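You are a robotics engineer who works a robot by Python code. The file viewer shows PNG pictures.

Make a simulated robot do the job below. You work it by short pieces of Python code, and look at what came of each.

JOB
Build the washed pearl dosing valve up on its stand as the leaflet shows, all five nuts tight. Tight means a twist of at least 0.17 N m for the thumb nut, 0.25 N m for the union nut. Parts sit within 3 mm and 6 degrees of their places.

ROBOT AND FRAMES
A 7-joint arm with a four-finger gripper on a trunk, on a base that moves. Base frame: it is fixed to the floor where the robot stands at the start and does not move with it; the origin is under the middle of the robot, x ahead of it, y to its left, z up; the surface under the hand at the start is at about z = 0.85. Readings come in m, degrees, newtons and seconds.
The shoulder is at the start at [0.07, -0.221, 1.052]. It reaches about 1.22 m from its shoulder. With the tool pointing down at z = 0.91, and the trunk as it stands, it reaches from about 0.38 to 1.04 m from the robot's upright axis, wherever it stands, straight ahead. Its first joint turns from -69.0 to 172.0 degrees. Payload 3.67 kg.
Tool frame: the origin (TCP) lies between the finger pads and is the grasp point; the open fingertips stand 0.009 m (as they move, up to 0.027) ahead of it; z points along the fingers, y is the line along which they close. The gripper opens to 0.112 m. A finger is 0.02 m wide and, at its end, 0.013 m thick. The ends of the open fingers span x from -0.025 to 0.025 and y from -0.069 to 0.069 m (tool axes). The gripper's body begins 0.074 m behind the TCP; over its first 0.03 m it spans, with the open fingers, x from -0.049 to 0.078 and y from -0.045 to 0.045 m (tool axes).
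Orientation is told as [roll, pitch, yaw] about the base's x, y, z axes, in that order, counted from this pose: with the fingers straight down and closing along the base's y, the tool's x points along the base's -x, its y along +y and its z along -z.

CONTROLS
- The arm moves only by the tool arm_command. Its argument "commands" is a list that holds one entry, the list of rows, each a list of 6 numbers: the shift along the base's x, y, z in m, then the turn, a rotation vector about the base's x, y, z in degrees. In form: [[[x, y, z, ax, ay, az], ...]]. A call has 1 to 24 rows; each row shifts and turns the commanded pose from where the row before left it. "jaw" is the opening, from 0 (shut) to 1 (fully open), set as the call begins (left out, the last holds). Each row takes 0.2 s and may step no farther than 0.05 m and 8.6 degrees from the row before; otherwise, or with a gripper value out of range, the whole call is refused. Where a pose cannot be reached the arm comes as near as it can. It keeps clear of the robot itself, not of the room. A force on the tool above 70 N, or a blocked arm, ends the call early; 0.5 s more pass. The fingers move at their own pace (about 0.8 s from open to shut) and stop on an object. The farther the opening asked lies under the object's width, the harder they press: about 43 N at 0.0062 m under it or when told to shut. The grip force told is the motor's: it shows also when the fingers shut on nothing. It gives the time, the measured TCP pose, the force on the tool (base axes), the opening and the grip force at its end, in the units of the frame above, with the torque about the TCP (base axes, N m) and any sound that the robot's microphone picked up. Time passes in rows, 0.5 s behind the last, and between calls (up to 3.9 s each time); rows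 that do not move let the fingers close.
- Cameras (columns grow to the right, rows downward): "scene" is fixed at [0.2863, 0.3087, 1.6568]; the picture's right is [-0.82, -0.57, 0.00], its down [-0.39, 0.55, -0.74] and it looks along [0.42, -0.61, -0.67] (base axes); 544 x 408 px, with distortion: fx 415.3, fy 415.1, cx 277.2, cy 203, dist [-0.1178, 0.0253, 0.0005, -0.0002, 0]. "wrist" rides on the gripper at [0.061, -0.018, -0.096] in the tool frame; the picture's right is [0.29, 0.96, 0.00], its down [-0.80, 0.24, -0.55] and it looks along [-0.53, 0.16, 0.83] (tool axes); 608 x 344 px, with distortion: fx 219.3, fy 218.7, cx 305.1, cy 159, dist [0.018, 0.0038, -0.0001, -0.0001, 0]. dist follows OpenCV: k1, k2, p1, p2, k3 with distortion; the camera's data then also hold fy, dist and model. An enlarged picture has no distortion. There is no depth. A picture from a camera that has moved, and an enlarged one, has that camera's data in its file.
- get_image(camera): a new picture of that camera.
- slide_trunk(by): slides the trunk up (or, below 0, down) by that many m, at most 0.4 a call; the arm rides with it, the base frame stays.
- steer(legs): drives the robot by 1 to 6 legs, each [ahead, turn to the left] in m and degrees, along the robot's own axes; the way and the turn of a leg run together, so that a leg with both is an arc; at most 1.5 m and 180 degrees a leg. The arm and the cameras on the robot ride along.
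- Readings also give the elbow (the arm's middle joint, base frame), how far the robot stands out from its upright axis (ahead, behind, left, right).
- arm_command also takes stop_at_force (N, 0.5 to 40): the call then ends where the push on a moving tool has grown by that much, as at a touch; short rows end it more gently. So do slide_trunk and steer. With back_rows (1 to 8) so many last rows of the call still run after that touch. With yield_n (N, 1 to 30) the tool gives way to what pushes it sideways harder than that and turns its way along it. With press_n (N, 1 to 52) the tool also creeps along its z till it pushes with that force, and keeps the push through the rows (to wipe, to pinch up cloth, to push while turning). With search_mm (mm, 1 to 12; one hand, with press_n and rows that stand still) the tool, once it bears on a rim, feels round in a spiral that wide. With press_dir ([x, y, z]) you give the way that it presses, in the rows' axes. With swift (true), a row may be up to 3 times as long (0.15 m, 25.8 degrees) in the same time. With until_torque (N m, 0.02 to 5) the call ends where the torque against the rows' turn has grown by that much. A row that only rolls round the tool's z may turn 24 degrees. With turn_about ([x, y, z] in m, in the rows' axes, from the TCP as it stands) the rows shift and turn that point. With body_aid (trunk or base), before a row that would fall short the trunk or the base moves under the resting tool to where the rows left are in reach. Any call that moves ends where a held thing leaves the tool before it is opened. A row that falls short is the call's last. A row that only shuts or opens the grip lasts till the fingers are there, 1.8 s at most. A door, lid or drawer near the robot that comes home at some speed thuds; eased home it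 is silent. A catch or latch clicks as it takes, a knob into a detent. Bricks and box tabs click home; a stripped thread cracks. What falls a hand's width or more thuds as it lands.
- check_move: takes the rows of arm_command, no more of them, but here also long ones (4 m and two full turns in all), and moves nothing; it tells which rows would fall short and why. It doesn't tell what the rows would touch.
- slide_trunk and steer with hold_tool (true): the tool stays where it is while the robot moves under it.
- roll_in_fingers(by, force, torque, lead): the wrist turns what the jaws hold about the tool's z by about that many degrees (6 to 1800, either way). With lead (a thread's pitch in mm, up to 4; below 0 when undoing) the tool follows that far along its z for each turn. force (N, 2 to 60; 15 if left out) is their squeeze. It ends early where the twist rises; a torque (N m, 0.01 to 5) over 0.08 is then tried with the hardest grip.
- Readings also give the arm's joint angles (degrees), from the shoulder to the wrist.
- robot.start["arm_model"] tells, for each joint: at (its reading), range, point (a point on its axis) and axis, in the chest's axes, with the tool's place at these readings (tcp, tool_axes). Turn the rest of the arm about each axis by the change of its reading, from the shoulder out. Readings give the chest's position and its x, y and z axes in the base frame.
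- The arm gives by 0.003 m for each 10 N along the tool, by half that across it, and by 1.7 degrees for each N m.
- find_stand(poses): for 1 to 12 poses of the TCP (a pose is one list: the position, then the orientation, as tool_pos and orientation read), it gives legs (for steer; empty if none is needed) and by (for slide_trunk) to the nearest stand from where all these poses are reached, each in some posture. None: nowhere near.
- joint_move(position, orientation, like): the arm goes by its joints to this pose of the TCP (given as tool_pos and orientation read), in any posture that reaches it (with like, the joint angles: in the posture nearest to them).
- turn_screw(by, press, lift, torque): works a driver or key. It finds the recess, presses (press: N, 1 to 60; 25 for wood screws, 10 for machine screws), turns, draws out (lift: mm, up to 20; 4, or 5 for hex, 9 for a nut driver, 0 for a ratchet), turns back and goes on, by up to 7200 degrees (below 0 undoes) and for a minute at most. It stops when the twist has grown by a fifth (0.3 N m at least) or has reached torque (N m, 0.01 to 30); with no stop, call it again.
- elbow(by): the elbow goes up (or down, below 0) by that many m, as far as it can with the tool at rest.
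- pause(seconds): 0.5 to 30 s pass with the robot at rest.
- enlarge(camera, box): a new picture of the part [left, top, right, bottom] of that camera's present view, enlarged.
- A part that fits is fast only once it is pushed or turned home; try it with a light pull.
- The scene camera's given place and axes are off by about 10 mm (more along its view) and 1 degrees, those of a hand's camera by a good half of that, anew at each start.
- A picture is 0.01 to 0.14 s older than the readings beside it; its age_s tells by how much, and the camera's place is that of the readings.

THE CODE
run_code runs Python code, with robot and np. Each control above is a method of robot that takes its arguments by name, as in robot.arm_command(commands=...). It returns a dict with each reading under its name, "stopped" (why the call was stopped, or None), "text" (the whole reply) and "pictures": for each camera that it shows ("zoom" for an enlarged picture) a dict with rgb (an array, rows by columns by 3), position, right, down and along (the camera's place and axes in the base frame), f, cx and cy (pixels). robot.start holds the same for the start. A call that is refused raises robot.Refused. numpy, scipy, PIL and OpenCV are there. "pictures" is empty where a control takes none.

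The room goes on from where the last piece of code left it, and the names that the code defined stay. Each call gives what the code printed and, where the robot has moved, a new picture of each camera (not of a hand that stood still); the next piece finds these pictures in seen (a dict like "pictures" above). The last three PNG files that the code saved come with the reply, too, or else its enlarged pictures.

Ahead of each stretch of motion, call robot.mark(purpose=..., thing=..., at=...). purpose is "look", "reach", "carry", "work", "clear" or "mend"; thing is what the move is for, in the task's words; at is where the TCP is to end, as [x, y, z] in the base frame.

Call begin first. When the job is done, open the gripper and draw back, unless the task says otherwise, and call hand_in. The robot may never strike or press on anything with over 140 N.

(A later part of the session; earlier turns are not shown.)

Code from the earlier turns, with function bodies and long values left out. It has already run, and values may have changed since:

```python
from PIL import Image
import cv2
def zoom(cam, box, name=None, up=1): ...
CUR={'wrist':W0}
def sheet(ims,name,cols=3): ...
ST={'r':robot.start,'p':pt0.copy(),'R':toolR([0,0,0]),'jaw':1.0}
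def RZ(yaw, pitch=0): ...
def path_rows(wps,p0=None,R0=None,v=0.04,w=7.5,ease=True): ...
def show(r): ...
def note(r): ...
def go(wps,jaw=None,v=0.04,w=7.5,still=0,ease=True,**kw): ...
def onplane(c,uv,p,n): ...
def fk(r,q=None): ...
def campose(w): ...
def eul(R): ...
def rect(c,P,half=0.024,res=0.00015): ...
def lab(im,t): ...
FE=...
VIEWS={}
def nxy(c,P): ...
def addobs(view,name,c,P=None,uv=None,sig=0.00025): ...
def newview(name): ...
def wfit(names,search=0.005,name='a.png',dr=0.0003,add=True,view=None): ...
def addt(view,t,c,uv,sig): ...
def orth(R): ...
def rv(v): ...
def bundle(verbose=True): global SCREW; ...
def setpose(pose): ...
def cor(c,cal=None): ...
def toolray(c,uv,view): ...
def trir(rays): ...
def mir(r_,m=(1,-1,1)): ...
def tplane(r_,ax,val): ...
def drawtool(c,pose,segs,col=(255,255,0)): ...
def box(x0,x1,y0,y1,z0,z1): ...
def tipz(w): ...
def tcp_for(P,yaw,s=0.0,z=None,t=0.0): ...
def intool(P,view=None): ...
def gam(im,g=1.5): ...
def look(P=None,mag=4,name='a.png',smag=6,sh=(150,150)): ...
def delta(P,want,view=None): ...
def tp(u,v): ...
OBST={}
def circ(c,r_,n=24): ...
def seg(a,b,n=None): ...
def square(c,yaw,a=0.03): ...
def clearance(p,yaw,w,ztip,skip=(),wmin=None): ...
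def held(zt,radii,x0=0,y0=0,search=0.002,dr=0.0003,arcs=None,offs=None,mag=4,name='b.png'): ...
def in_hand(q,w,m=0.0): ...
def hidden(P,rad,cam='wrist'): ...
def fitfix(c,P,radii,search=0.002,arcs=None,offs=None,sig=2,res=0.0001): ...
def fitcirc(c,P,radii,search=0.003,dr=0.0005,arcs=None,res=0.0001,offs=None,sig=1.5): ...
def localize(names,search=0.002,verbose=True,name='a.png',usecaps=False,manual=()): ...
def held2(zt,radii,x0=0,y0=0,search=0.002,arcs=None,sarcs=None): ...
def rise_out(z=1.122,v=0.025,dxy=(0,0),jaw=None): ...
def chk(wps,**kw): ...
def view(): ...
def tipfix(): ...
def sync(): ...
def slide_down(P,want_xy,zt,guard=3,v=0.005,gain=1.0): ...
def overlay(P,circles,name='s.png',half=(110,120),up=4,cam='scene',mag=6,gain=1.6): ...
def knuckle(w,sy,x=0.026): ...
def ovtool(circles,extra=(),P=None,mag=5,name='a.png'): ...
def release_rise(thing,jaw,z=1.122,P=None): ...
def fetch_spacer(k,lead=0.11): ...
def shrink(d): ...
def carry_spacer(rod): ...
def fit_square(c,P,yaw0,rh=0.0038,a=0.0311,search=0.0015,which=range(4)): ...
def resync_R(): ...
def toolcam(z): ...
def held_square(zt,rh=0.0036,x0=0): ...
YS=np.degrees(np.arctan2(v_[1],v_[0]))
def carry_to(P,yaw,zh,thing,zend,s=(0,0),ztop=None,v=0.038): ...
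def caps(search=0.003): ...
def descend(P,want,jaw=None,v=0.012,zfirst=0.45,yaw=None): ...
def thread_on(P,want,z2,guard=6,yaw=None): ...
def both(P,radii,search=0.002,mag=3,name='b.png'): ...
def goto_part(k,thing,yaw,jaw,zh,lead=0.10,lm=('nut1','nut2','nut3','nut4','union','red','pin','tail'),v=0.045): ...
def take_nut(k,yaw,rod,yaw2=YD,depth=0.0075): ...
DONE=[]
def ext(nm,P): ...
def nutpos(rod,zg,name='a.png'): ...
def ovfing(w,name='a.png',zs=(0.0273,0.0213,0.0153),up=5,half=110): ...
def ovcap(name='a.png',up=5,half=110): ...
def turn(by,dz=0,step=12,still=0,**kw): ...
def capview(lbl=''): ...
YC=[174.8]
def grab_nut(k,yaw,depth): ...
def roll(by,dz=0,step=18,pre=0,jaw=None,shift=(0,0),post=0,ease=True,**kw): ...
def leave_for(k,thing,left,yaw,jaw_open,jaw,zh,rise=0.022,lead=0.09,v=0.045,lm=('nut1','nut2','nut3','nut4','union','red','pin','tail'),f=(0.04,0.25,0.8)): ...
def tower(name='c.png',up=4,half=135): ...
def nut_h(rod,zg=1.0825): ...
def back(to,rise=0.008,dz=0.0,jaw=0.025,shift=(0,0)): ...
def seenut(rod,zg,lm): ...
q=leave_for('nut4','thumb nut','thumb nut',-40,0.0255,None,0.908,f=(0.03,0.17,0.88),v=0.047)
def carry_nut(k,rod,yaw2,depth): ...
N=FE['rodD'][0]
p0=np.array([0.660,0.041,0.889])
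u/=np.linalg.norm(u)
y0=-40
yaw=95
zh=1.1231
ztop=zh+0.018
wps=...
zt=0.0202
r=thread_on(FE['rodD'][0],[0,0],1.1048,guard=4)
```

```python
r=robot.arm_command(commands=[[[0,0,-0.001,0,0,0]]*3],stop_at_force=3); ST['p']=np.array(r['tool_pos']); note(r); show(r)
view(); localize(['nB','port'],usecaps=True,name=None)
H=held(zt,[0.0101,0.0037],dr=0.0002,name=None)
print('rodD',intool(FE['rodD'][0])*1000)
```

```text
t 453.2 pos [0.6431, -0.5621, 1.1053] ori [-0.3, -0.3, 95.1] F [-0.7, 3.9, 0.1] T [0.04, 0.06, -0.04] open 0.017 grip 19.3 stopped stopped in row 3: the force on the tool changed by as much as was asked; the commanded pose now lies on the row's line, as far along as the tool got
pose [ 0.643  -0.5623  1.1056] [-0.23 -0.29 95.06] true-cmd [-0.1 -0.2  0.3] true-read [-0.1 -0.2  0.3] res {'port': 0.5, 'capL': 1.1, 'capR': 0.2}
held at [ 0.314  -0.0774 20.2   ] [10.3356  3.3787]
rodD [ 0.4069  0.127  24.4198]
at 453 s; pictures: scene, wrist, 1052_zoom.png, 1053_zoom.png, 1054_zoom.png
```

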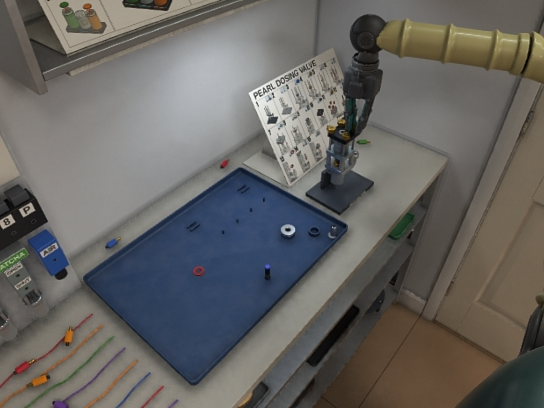

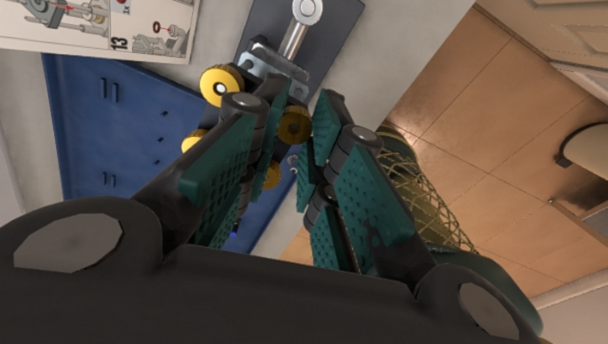

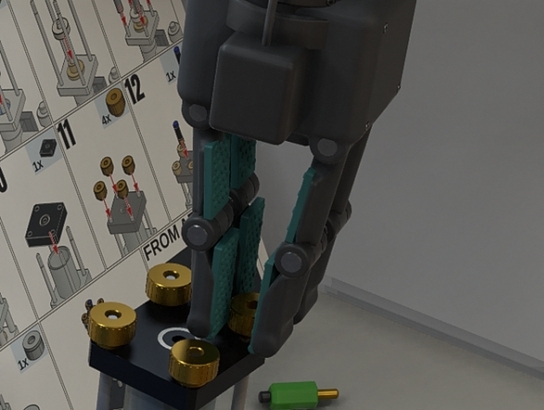

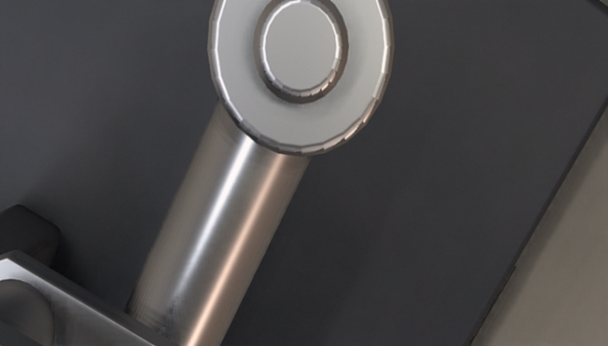

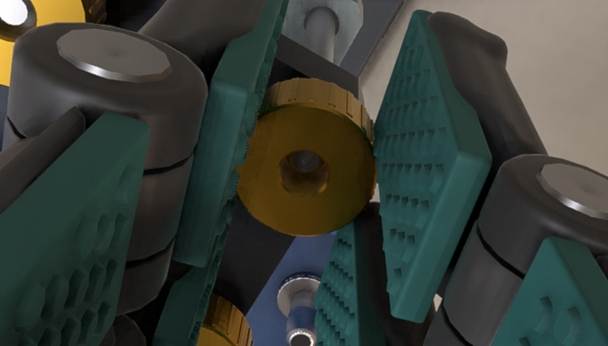

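```python
YC[0]=95.1; ST['R']=RZ(95.1)
robot.mark(purpose='work',thing='thumb nut',at=[0.643,-0.5626,1.104])
y0=YC[0]; r=roll(-280,dz=-0.00078,until_torque=0.15); TURN=y0-YC[0]
assert not r['stopped']
r=back(95.1,rise=0.011,dz=0.001)
X,q=seenut('rodD',1.085,['nB','port']); tower('a.png')
```

```text
t 458.6 pos [0.6425, -0.563, 1.1048] ori [-0.5, 0.3, 175.3] F [3.3, 6.2, -2.0] T [0.1, -0.14, 0.05] open 0.0169 grip 19.1 stopped None
t 463.5 pos [0.643, -0.5641, 1.1071] ori [0.1, -0.2, 95.3] F [0.3, 0.4, -0.5] T [0.02, -0.02, 0.03] open 0.0254 grip 0.1 stopped None
pose [ 0.6425 -0.5635  1.1062] [ 0.16 -0.19 95.27] true-cmd [-0.6 -1.4  0.7] true-read [-0.5  0.6 -0.9] res {'port': 0.4, 'capL': 0.5, 'capR': 0.1}
rodD nut top [ 0.6432 -0.5625  1.0851] off [0.1546 0.0638]
nut in hand [-0.7469 -0.6125 21.0683] depth 6.231700260127489 wrist off [ 0.234  -0.1174  0.    ]
at 463 s; pictures: scene, wrist, a.png
```

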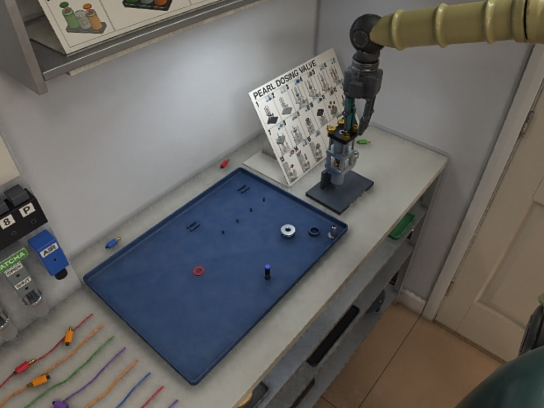

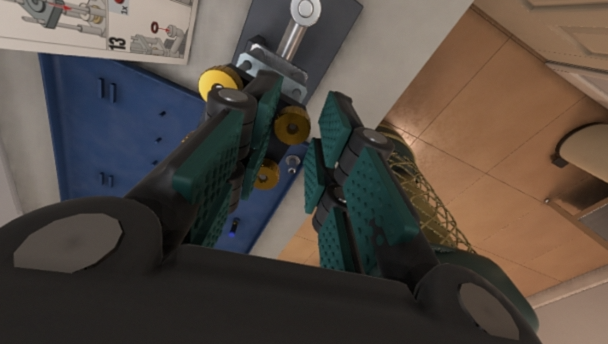

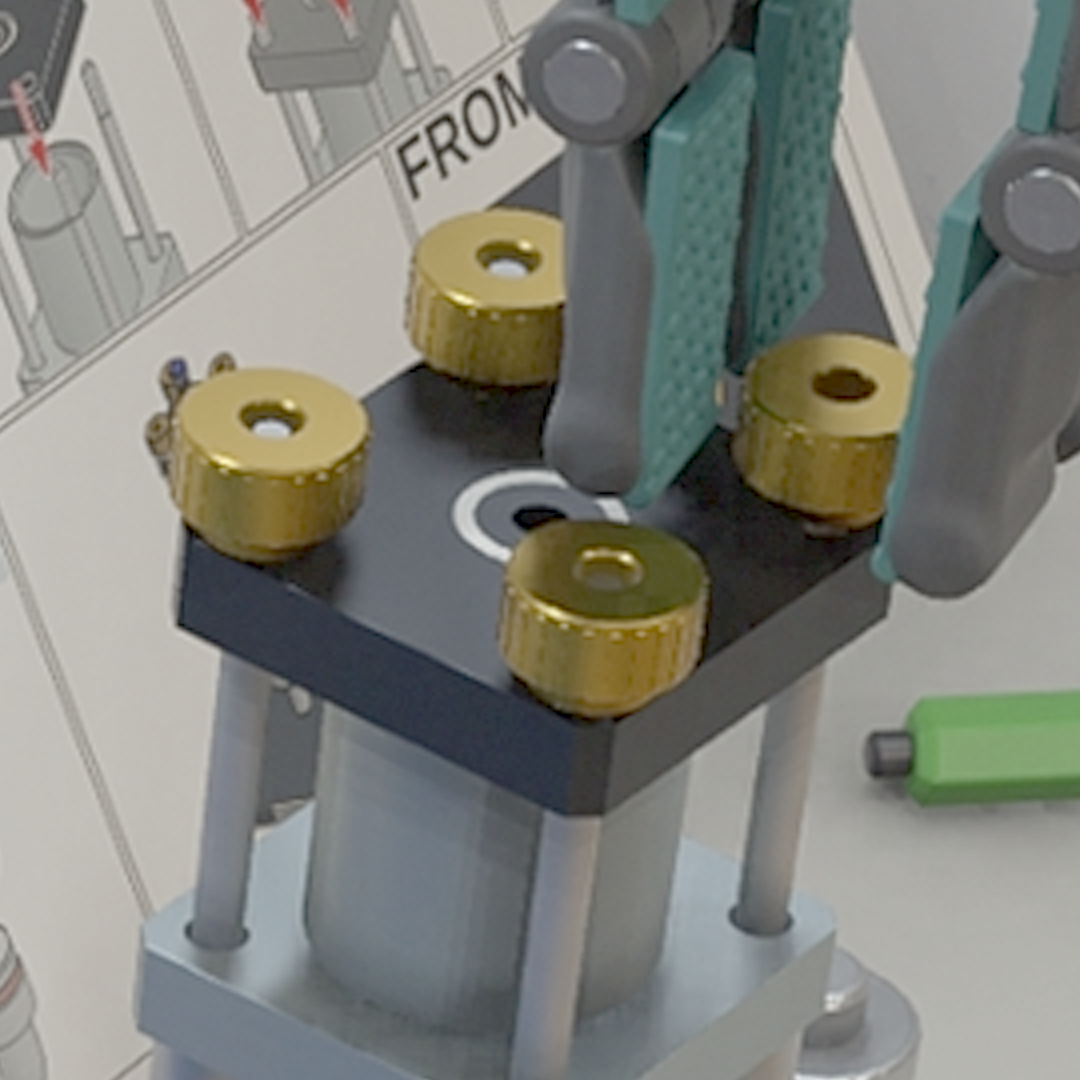

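```python
for i in range(2):
    y0=YC[0]; r=roll(-280,dz=-0.00078,pre=2,jaw=0.0135,shift=(0.0003,0.0005) if i==0 else (0,0),until_torque=0.15); TURN+=y0-YC[0]
    if r['stopped']: break
    r=back(95.1,rise=0.010,dz=(27.3-q[2]*1000-5)/1000)
    X,q=seenut('rodD',1.0845-0.0008*i,['nB','port'])
    if not 3.0<27.3-q[2]*1000<7.5: break
print(TURN); tower('a.png')
```

```text
t 468.1 pos [0.6435, -0.563, 1.1046] ori [-0.2, 0.0, 175.1] F [-2.4, 1.4, 0.1] T [-0.05, 0.01, 0.06] open 0.0174 grip 18.7 stopped None
t 472.6 pos [0.642, -0.561, 1.1071] ori [-0.2, 0.0, 94.8] F [-0.3, -1.2, 0.6] T [-0.02, -0.02, 0.02] open 0.0251 grip 0.1 stopped None
pose [ 0.6426 -0.5615  1.1072] [-0.2   0.02 94.8 ] true-cmd [-0.8  0.1  1.2] true-read [ 0.6 -0.5  0.1] res {'port': 0.1, 'capL': 0.4, 'capR': 0.6}
rodD nut top [ 0.6432 -0.5625  1.0844] off [0.1896 0.0782]
nut in hand [ 1.1314 -0.1996 22.7772] depth 4.522787372596241 wrist off [ 0.2755 -0.1914  0.    ]
t 477.6 pos [0.6435, -0.5625, 1.1064] ori [0.1, -0.4, 175.1] F [0.1, -0.6, -2.4] T [-0.07, -0.02, 0.01] open 0.0171 grip 18.6 stopped None
t 482.7 pos [0.6434, -0.5635, 1.1054] ori [0.0, -0.1, 95.2] F [-0.2, 0.1, -0.1] T [-0.02, 0.03, -0.02] open 0.0251 grip 0.0 stopped None
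pose [ 0.6434 -0.5629  1.1055] [ 0.02 -0.1  95.18] true-cmd [ 0.  -1.3  0.8] true-read [0.  0.6 0.1] res {'port': 0.2, 'capL': 0.3, 'capR': 0.6}
rodD nut top [ 0.6432 -0.5625  1.0836] off [0.236  0.0974]
nut in hand [-0.2553  0.3651 21.8515] depth 5.448519340951851 wrist off [ 0.2791 -0.1873  0.    ]
840.0
at 483 s; pictures: scene, wrist, a.png
```

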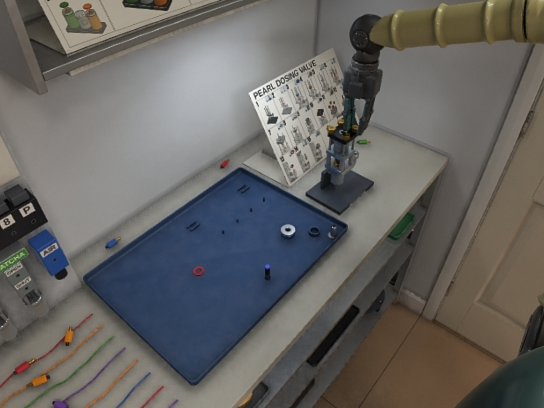

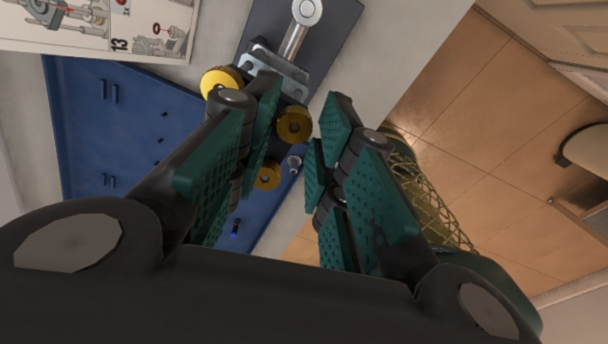

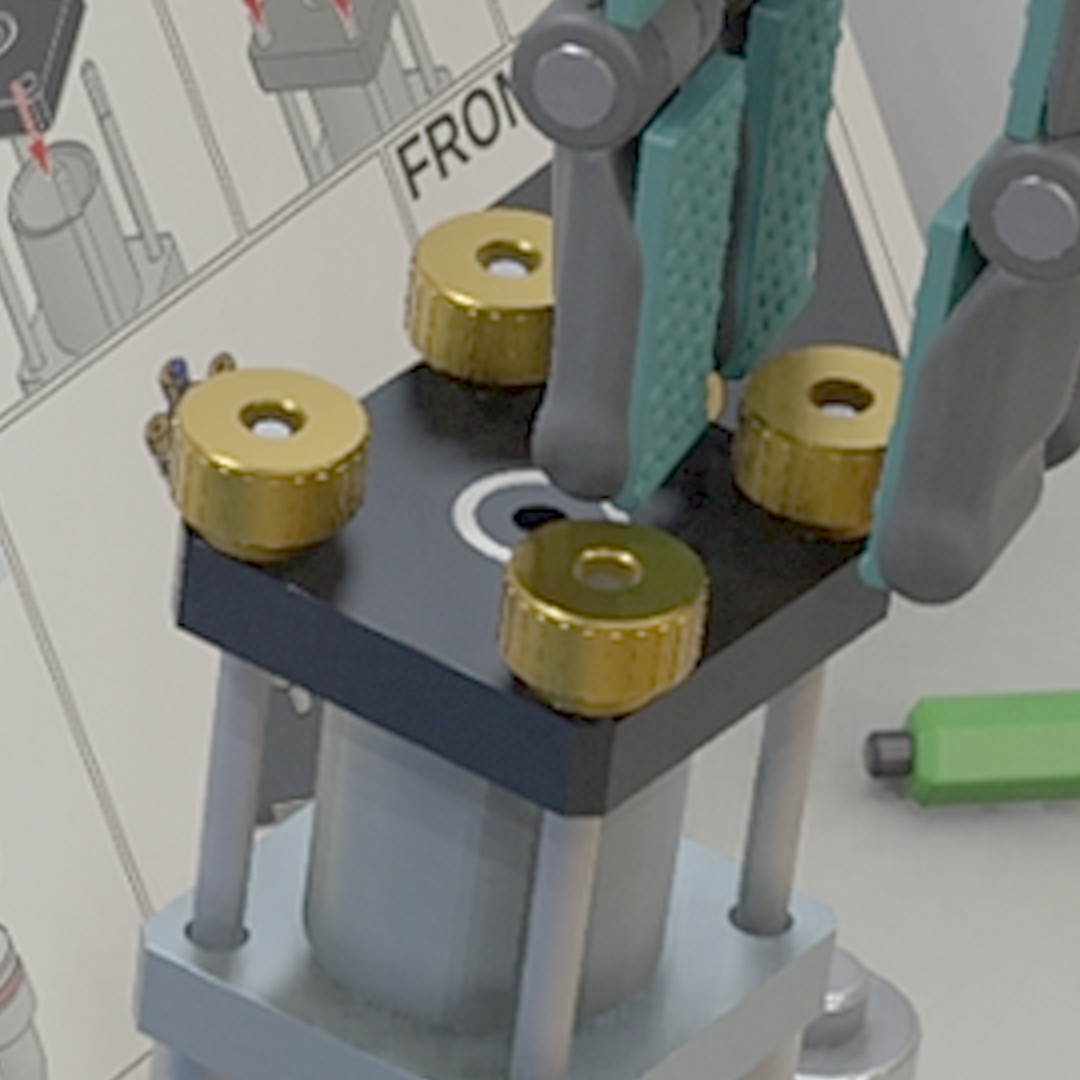

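```python
y0=YC[0]; r=roll(-268,dz=-0.00074,pre=2,step=14,jaw=0.0095,until_torque=0.22); TURN+=y0-YC[0]
print(TURN,YC[0])
if not r['stopped']:
    T0=r['torque'][2]
    y0=YC[0]; r=roll(-39,step=3,ease=False,until_torque=max(0.04,0.29-T0)); TURN+=y0-YC[0]
    print(T0,TURN,YC[0])
print(r['text']); tower('a.png')
```

```text
t 487.9 pos [0.6431, -0.563, 1.1052] ori [-0.2, 0.0, -172.8] F [-0.9, -1.5, -0.1] T [0.04, -0.04, 0.0] open 0.0166 grip 42.3 stopped None
1108.0 -172.9
t 491.4 pos [0.6431, -0.563, 1.1051] ori [-0.1, -0.2, 148.2] F [4.5, -1.7, -4.1] T [-0.08, -0.06, -0.02] open 0.0166 grip 42.9 stopped None
0.0 1147.0 -211.9
t: 491.4
tool_pos: [0.6431, -0.563, 1.1051]
orientation: [-0.1, -0.2, 148.2]
ft_force: [4.5, -1.7, -4.1]
torque: [-0.08, -0.06, -0.02]
opening: 0.0166
gripper_force: 42.9
joint angles: [133.0, -14.5, -68.7, 96.6, 49.2, -79.6, 141.7]
elbow: [0.4506, -0.1221, 1.3909]
joints allow a turn about the tool's z of: [40.0, -360.0]
trunk travel left (down, up): [-0.5, 0.34]
robot x, y, heading: [-0.0009, -0.0001, -0.4]
stands out: [0.727, 0.28, 0.3, 0.617]
chest position: [0.0012, -0.0007, 1.0513]
chest axes: [[1.0, 0.0002, -0.001], [-0.0002, 1.0, 0.0009], [0.001, -0.0009, 1.0]]
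at 491 s; pictures: scene, wrist, a.png
```

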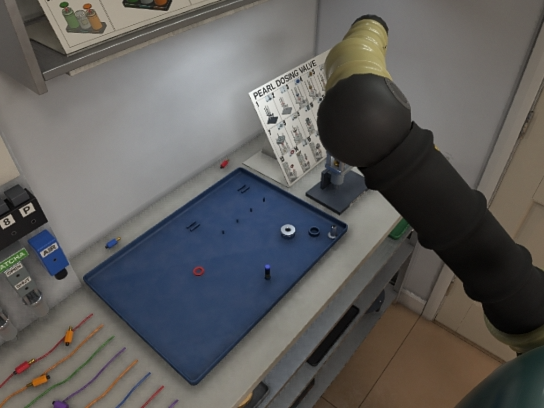

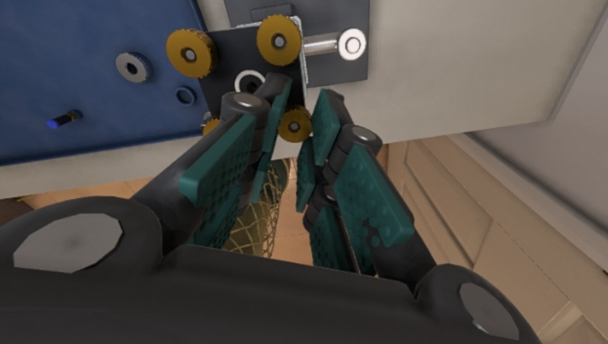

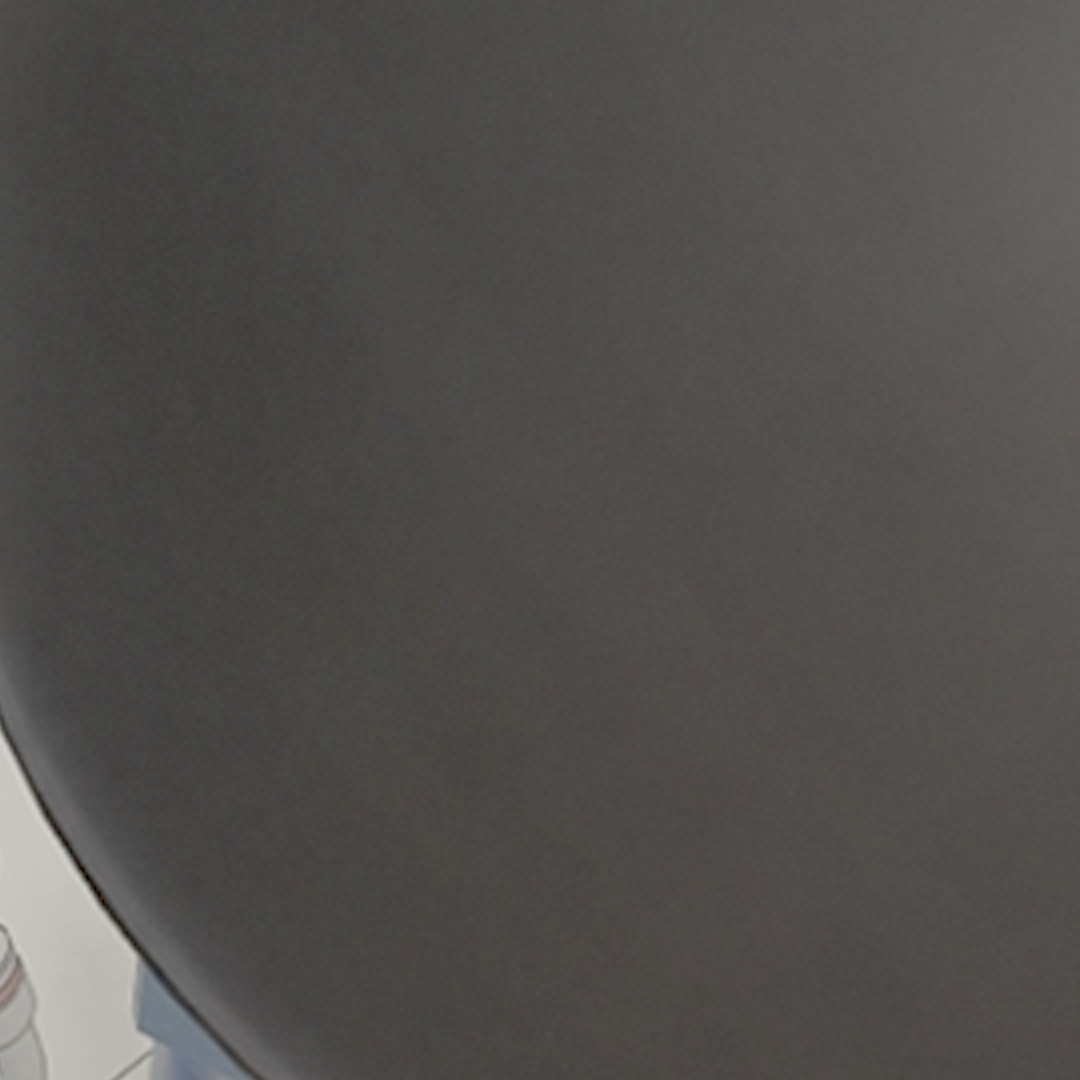

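```python
r=back(10,rise=0.010,dz=-0.0006)
X,q=seenut('rodD',1.083,['nB','nC','nA','port']); tower('a.png')
for k in 'ABC': nut_h('rod'+k)
```

```text
t 496.3 pos [0.643, -0.5632, 1.1056] ori [0.0, -0.1, 9.7] F [0.2, 0.2, -0.6] T [0.02, 0.02, -0.02] open 0.0248 grip 0.0 stopped None
pose [ 0.6434 -0.563   1.1057] [ 0.   -0.11  9.7 ] true-cmd [-0.  -1.4  2.3] true-read [0.4 0.2 0.1] res {'port': 0.1}
rodD nut top [ 0.6435 -0.5624  1.0829] off [0.4603 0.1901]
nut in hand [ 0.3544  0.4568 22.7611] depth 4.538895312104096 wrist off [ 0.3093 -0.2432  0.    ]
rodA nut top [ 0.6923 -0.5241  1.0827] off [0.2082 0.1023]
rodB nut top [ 0.687  -0.5679  1.0826] off [0.2252 0.1037]
rodC nut top [ 0.6485 -0.5188  1.0831] off [0.1133 0.05  ]
at 496 s; pictures: scene, wrist, a.png
```

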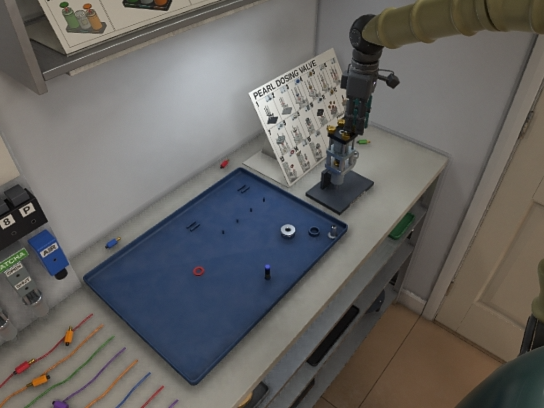

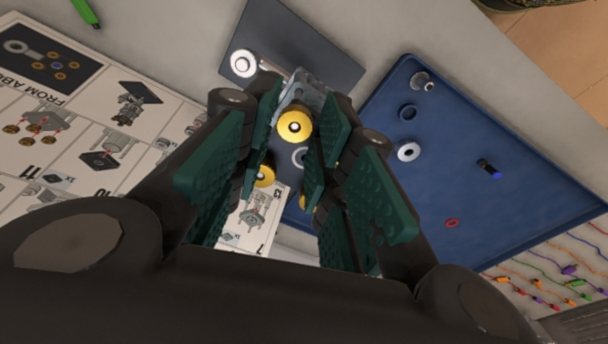

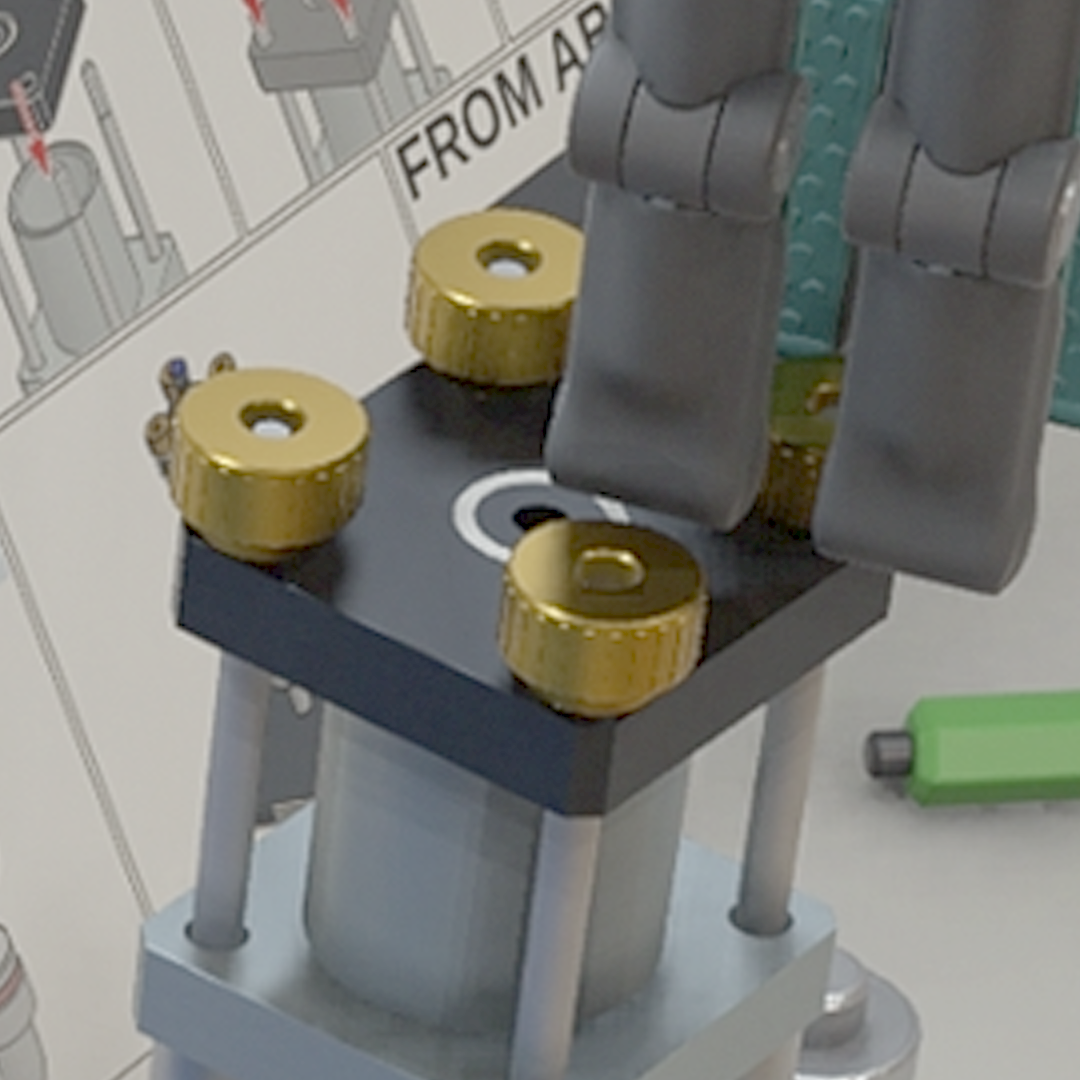

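```python
y0=YC[0]; r=roll(-110,dz=-0.0003,pre=2,step=5,ease=False,jaw=0.0095,until_torque=0.27); TURN+=y0-YC[0]
print(TURN,YC[0]); print(r['text']); tower('a.png')
```

```text
t 501.1 pos [0.6432, -0.5627, 1.1072] ori [0.0, -0.3, -32.2] F [2.3, -1.6, -0.2] T [-0.02, 0.01, -0.05] open 0.0172 grip 28.2 stopped stopped in row 11: the torque grew by the amount asked; the commanded pose is now the measured one
1189.2 -32.2
t: 501.1
tool_pos: [0.6432, -0.5627, 1.1072]
orientation: [0.0, -0.3, -32.2]
ft_force: [2.3, -1.6, -0.2]
torque: [-0.02, 0.01, -0.05]
opening: 0.0172
gripper_force: 28.2
joint angles: [159.7, 8.0, -31.8, 96.7, 4.6, -61.7, -2.4]
elbow: [0.2778, -0.3139, 1.5199]
joints allow a turn about the tool's z of: [220.0, -200.0]
trunk travel left (down, up): [-0.499, 0.341]
robot x, y, heading: [-0.0009, -0.0001, -0.4]
stands out: [0.708, 0.28, 0.3, 0.627]
chest position: [0.0007, -0.0008, 1.0519]
chest axes: [[1.0, 0.0, -0.0004], [0.0, 1.0, 0.0006], [0.0004, -0.0006, 1.0]]
stopped in row 11: the torque grew by the amount asked; the commanded pose is now the measured one
at 501 s; pictures: scene, wrist, a.png
```

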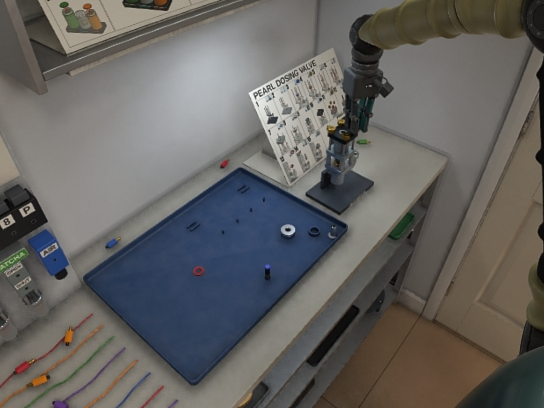

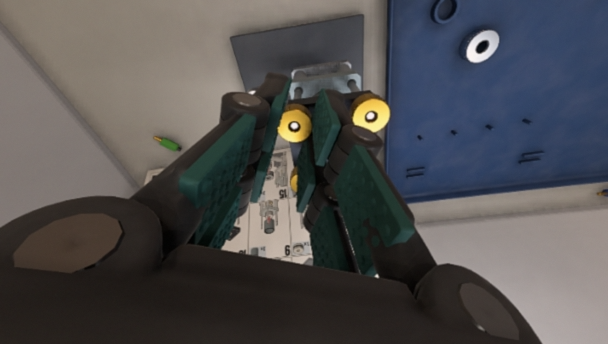

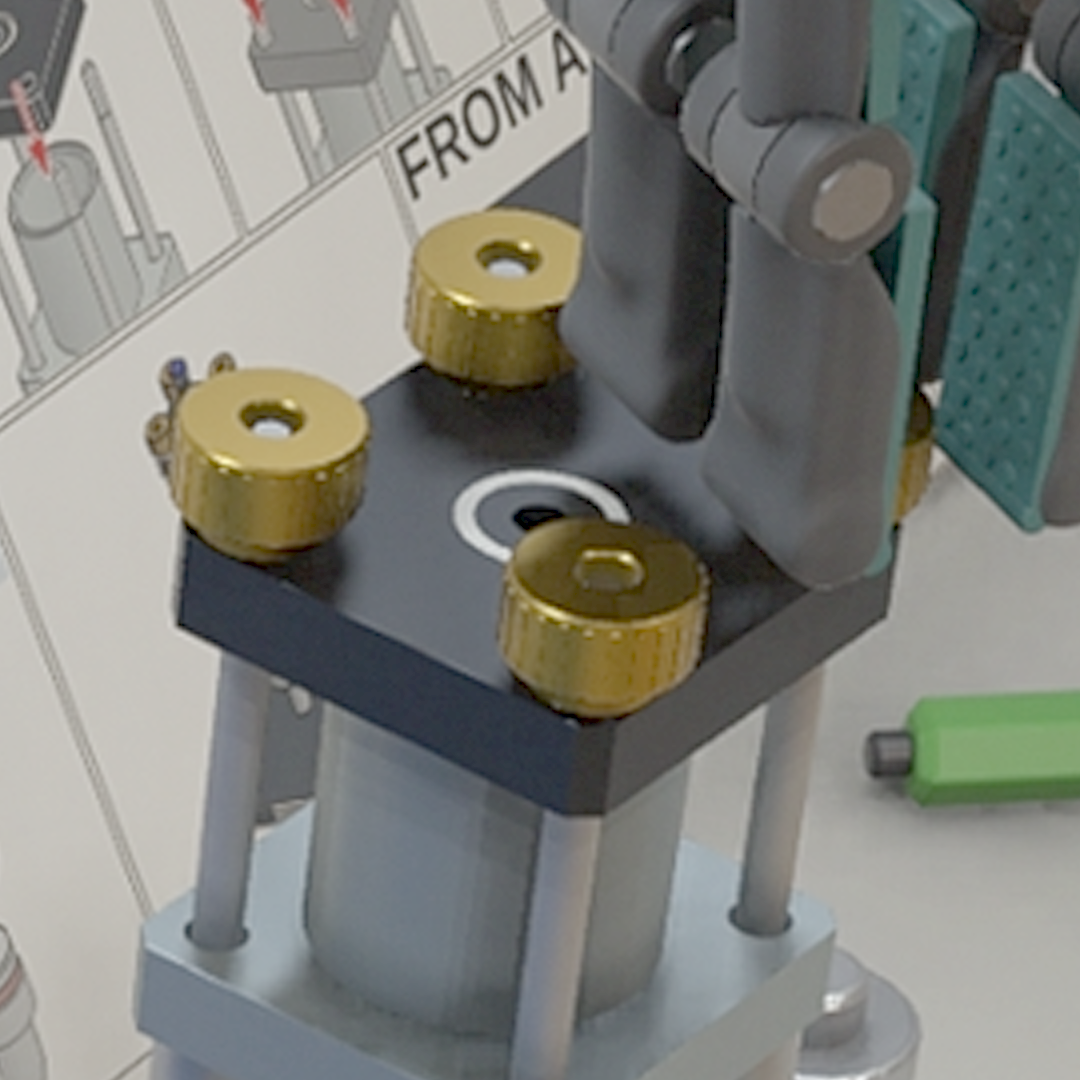

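```python
DONE.append('rodD'); FE['nD']=[np.r_[FE['rodD'][0][:2],1.0828],[0.0101,0.0037]]
def hop(rod,yaw,zt=1.1038,jaw=0.026):
    p0=np.array(ST['r']['tool_pos']); ST['p']=p0.copy(); N=np.r_[FE[rod][0][:2],zt]; y0=YC[0]; u=np.r_[(N-p0)[:2],0]; u/=np.linalg.norm(u)
    sq=YS+90*round((y0-YS)/90); y1=y0+np.clip(sq-y0,-6,6) if (sq-y0)*(yaw-y0)>0 else y0
    robot.mark(purpose='reach',thing='thumb nut',at=[float(x) for x in N])
    wps=[(np.r_[p0[:2],1.117],RZ(y1)),(np.r_[p0[:2],1.121]+0.006*u,RZ(y1+0.12*(yaw-y1))),(np.r_[N[:2],1.121]-0.005*u,RZ(y1+0.9*(yaw-y1))),(np.r_[N[:2],1.116],RZ(yaw)),(N,None)]
    rows,p,R=path_rows(wps,v=0.012,w=8.3); rows=[[0]*6]*2+rows
    r=robot.arm_command(commands=[rows],jaw=jaw/0.1124); ST['jaw']=jaw; ST['p'],ST['R']=p,R; YC[0]=yaw; note(r); show(r)
    assert not r['stopped']
    view(); localize(['nA','nB','nC','nD','port'],usecaps=True,name=None); q=intool(FE['n'+rod[-1]][0]); print('nut in hand',q*1000,'depth',27.3-q[2]*1000); return q
def nip(rod,q,T=0.27,by=60,step=3):
    robot.mark(purpose='work',thing='thumb nut',at=[float(x) for x in ST['p']])
    d=shrink(delta(FE['n'+rod[-1]][0],[0,0,q[2]])); y0=YC[0]
    r=roll(-by,pre=2,step=step,ease=False,jaw=0.0095,shift=d[:2] if np.linalg.norm(d[:2])>0.0005 else (0,0),until_torque=T)
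    print(rod,'turned',y0-YC[0]); return r
q=hop('rodB',15)
assert 3.5<27.3-q[2]*1000<9 and np.linalg.norm(q[:2])<0.003
r=nip('rodB',q,by=84,step=4); tower('a.png')
```

```text
t 503.9 pos [0.6853, -0.5655, 1.1025] ori [-0.2, -0.4, 15.2] F [-0.5, 0.3, 0.1] T [-0.01, 0.01, -0.02] open 0.0261 grip 0.1 stopped None
pose [ 0.6849 -0.566   1.103 ] [-0.2  -0.4  15.18] true-cmd [-1.8  1.9 -0.8] true-read [-0.4 -0.5  0.5] res {'nB': 0.7, 'nC': 0.3, 'nD': 0.3, 'port': 0.1}
nut in hand [-1.1032 -2.2685 20.5506] depth 6.749367169072006
t 505.7 pos [0.6861, -0.5676, 1.1033] ori [0.3, -0.2, 8.8] F [-1.7, 0.8, 1.2] T [0.03, 0.04, -0.14] open 0.0168 grip 42.5 stopped stopped in row 6: the torque grew by the amount asked; the commanded pose is now the measured one
rodB turned 6.199999999999999
at 506 s; pictures: scene, wrist, a.png
```

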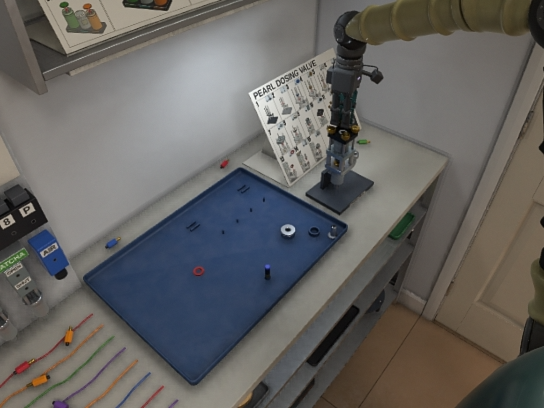

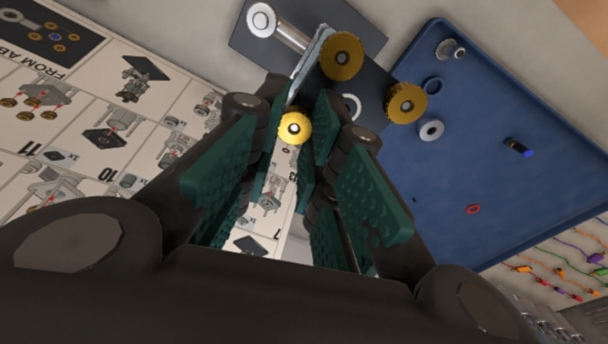

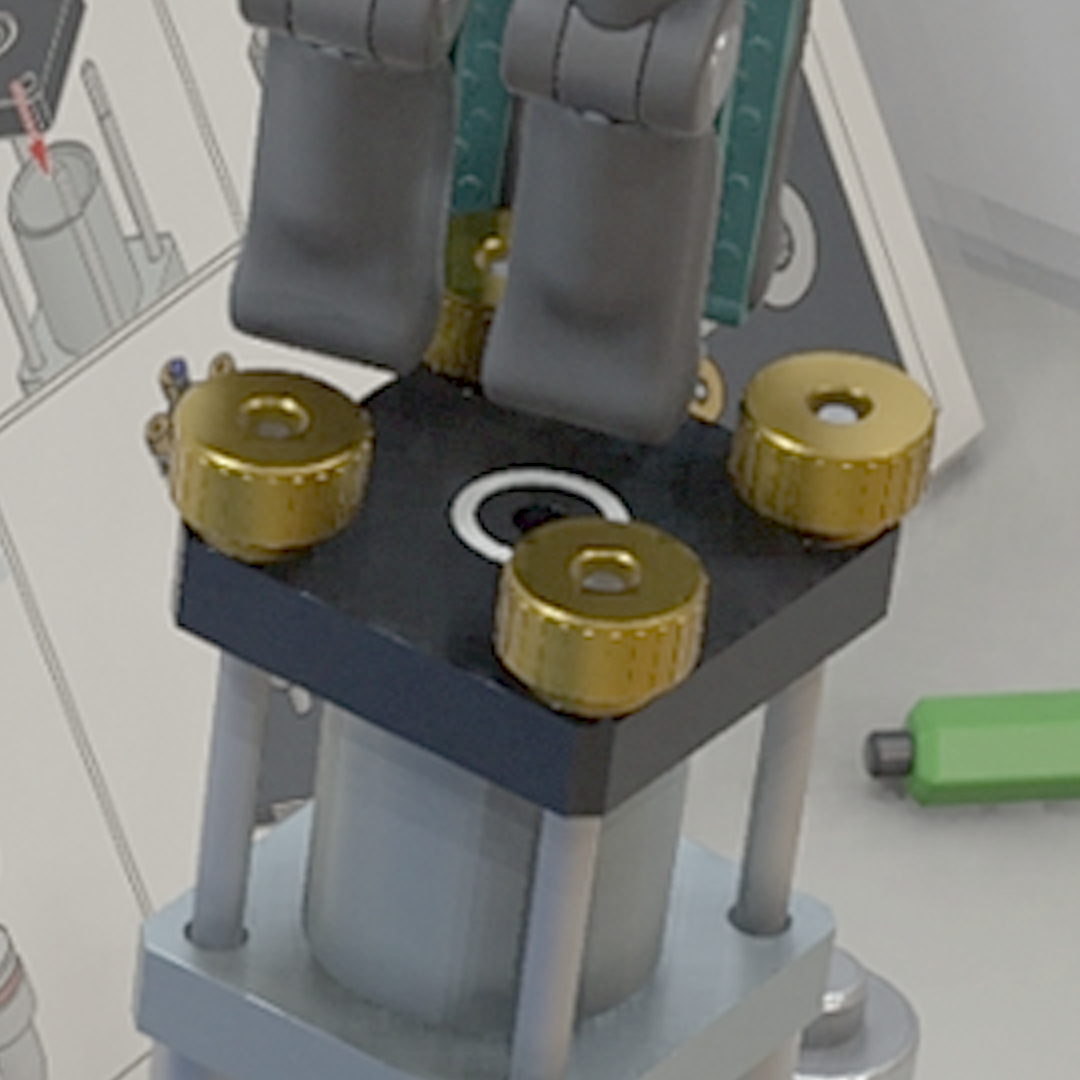

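```python
T0=robot.pause(seconds=0.5); print(T0['torque'])
y0=YC[0]; r=roll(-5,step=0.5,ease=False,until_torque=0.33-T0['torque'][2]); print(y0-YC[0]); print(r['text'])
```

```text
[0.03, -0.06, -0.12]
t 509.6 pos [0.6861, -0.5676, 1.1033] ori [0.4, -0.3, 4.9] F [-0.5, 3.2, 1.0] T [0.05, 0.0, 0.29] open 0.0168 grip 43.1 stopped None
5.0
t: 509.6
tool_pos: [0.6861, -0.5676, 1.1033]
orientation: [0.4, -0.3, 4.9]
ft_force: [-0.5, 3.2, 1.0]
torque: [0.05, 0.0, 0.29]
opening: 0.0168
gripper_force: 43.1
joint angles: [159.1, 16.7, -22.4, 90.3, -6.7, -64.0, -29.0]
elbow: [0.2802, -0.3853, 1.5005]
joints allow a turn about the tool's z of: [250.0, -180.0]
trunk travel left (down, up): [-0.499, 0.341]
robot x, y, heading: [-0.0009, -0.0001, -0.4]
stands out: [0.749, 0.28, 0.3, 0.63]
chest position: [0.0004, -0.0005, 1.0519]
chest axes: [[1.0, 0.0, -0.0001], [0.0, 1.0, 0.0003], [0.0001, -0.0003, 1.0]]
at 510 s; pictures: scene, wrist
```

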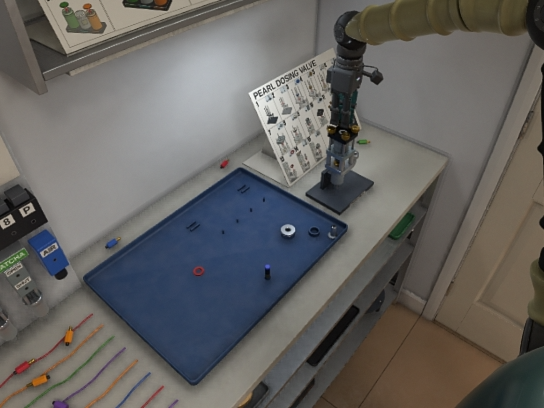

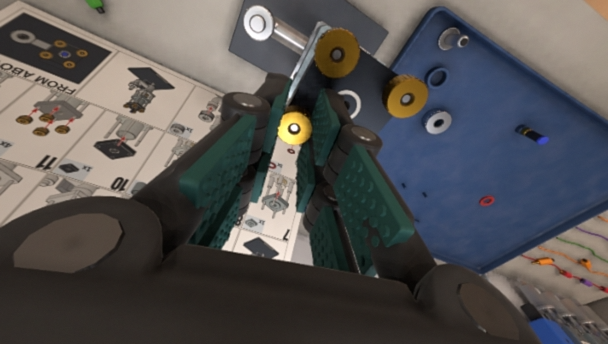

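```python
def nip2(rod,q):
    robot.mark(purpose='work',thing='thumb nut',at=[float(x) for x in ST['p']])
    d=shrink(delta(FE['n'+rod[-1]][0],[0,0,q[2]])); y0=YC[0]
    r=roll(-7,pre=2,step=1,ease=False,jaw=0.0095,shift=d[:2] if np.linalg.norm(d[:2])>0.0005 else (0,0),until_torque=0.36)
    print(rod,'turned',y0-YC[0],'static',r['torque'][2],r['stopped']); return r
for rod in('rodC','rodD','rodA'):
    q=hop(rod,5)
    assert 3.5<27.3-q[2]*1000<9 and np.linalg.norm(q[:2])<0.003
    r=nip2(rod,q)
    if not r['stopped'] and r['torque'][2]<0.23: break
tower('a.png')
```

```text
t 512.5 pos [0.649, -0.5203, 1.1038] ori [0.3, -0.5, 5.3] F [0.2, 0.4, 0.7] T [-0.01, 0.01, -0.01] open 0.0257 grip 0.0 stopped None
pose [ 0.6486 -0.52    1.1048] [ 0.33 -0.37  5.21] true-cmd [ 0.2 -1.1  1. ] true-read [-0.4  0.3  1. ] res {'nC': 0.8, 'port': 1.1}
nut in hand [ 0.1936  1.0276 21.9312] depth 5.368793507317275
t 515.4 pos [0.6491, -0.5192, 1.1042] ori [0.5, -0.2, -1.2] F [0.6, 1.8, 0.6] T [0.04, 0.03, 0.18] open 0.0176 grip 30.2 stopped None
rodC turned 7 static 0.18 None
at 515 s; pictures: scene, wrist, a.png
```

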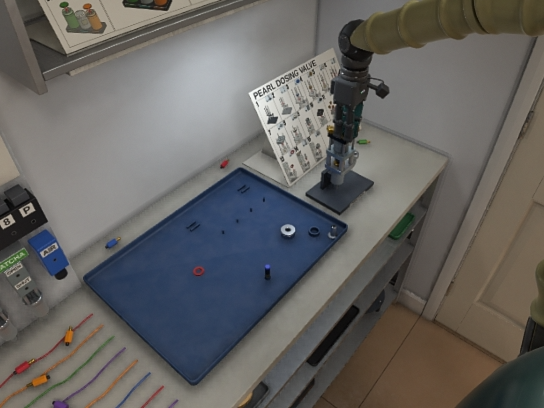

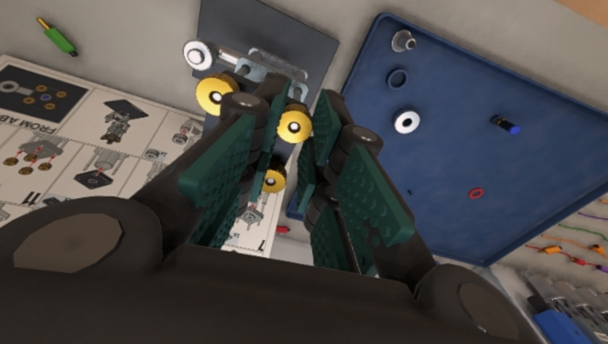

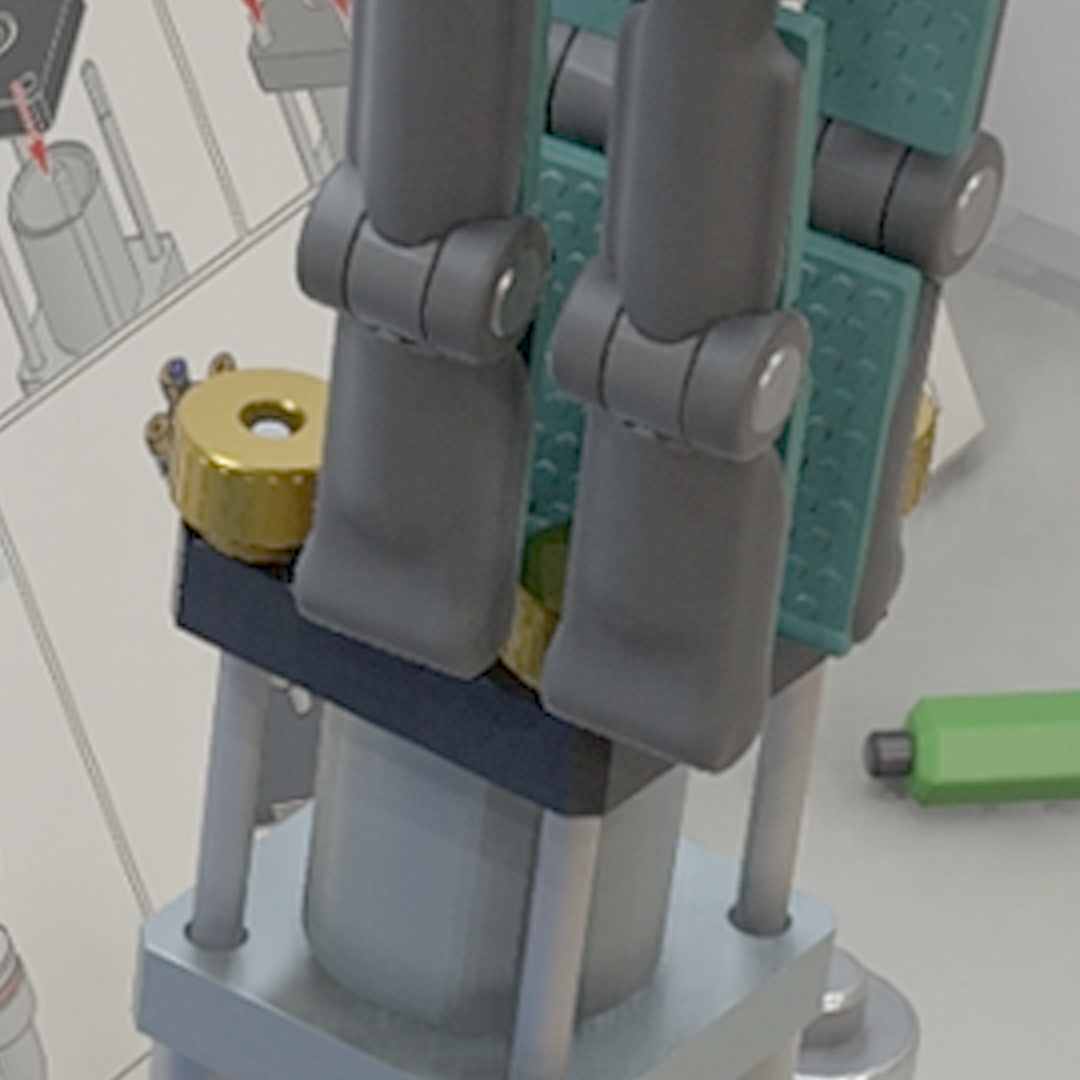

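```python
T0=r['torque'][2]; y0=YC[0]; r=roll(-24,step=1,ease=False,until_torque=0.31-T0); print(y0-YC[0],r['torque'],r['stopped'])
```

```text
t 521.5 pos [0.6479, -0.5194, 1.1045] ori [0.2, -0.1, -25.3] F [-2.0, 0.8, -0.2] T [-0.01, 0.04, 0.23] open 0.0166 grip 27.9 stopped None
24 [-0.01, 0.04, 0.23] None
at 522 s; pictures: scene, wrist
```

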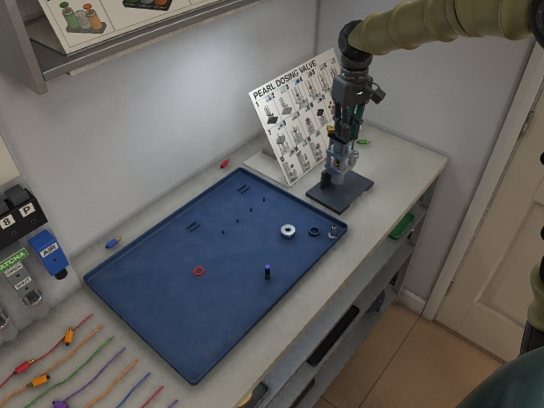

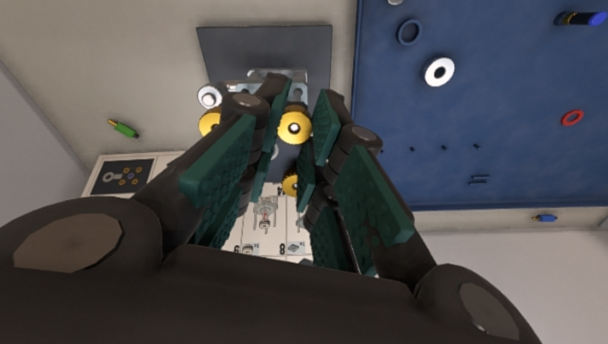

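```python
def knurl():
    view(); p,R=VIEWS[CUR['name']]['pose']; P=p+R@np.array([0,0,0.022]); z=zoom('wrist',[244,97,345,154]); return cv2.resize(z['rgb'],None,fx=1.3,fy=1.3,interpolation=cv2.INTER_CUBIC)
k0=knurl()
T0=r['torque'][2]; y0=YC[0]; r=roll(-10,pre=3,step=1,ease=False,jaw=0.0,until_torque=0.34-T0); print(y0-YC[0],r['torque'],r['stopped'])
k1=knurl(); Image.fromarray(np.hstack([k0,k1])).save('a.png')
```

```text
t 524.8 pos [0.648, -0.5195, 1.1045] ori [0.1, -0.1, -34.9] F [-3.6, -1.2, -0.1] T [0.06, 0.0, 0.34] open 0.0174 grip 29.1 stopped None
10 [0.06, 0.0, 0.34] None
at 525 s; pictures: scene, wrist, a.png
```

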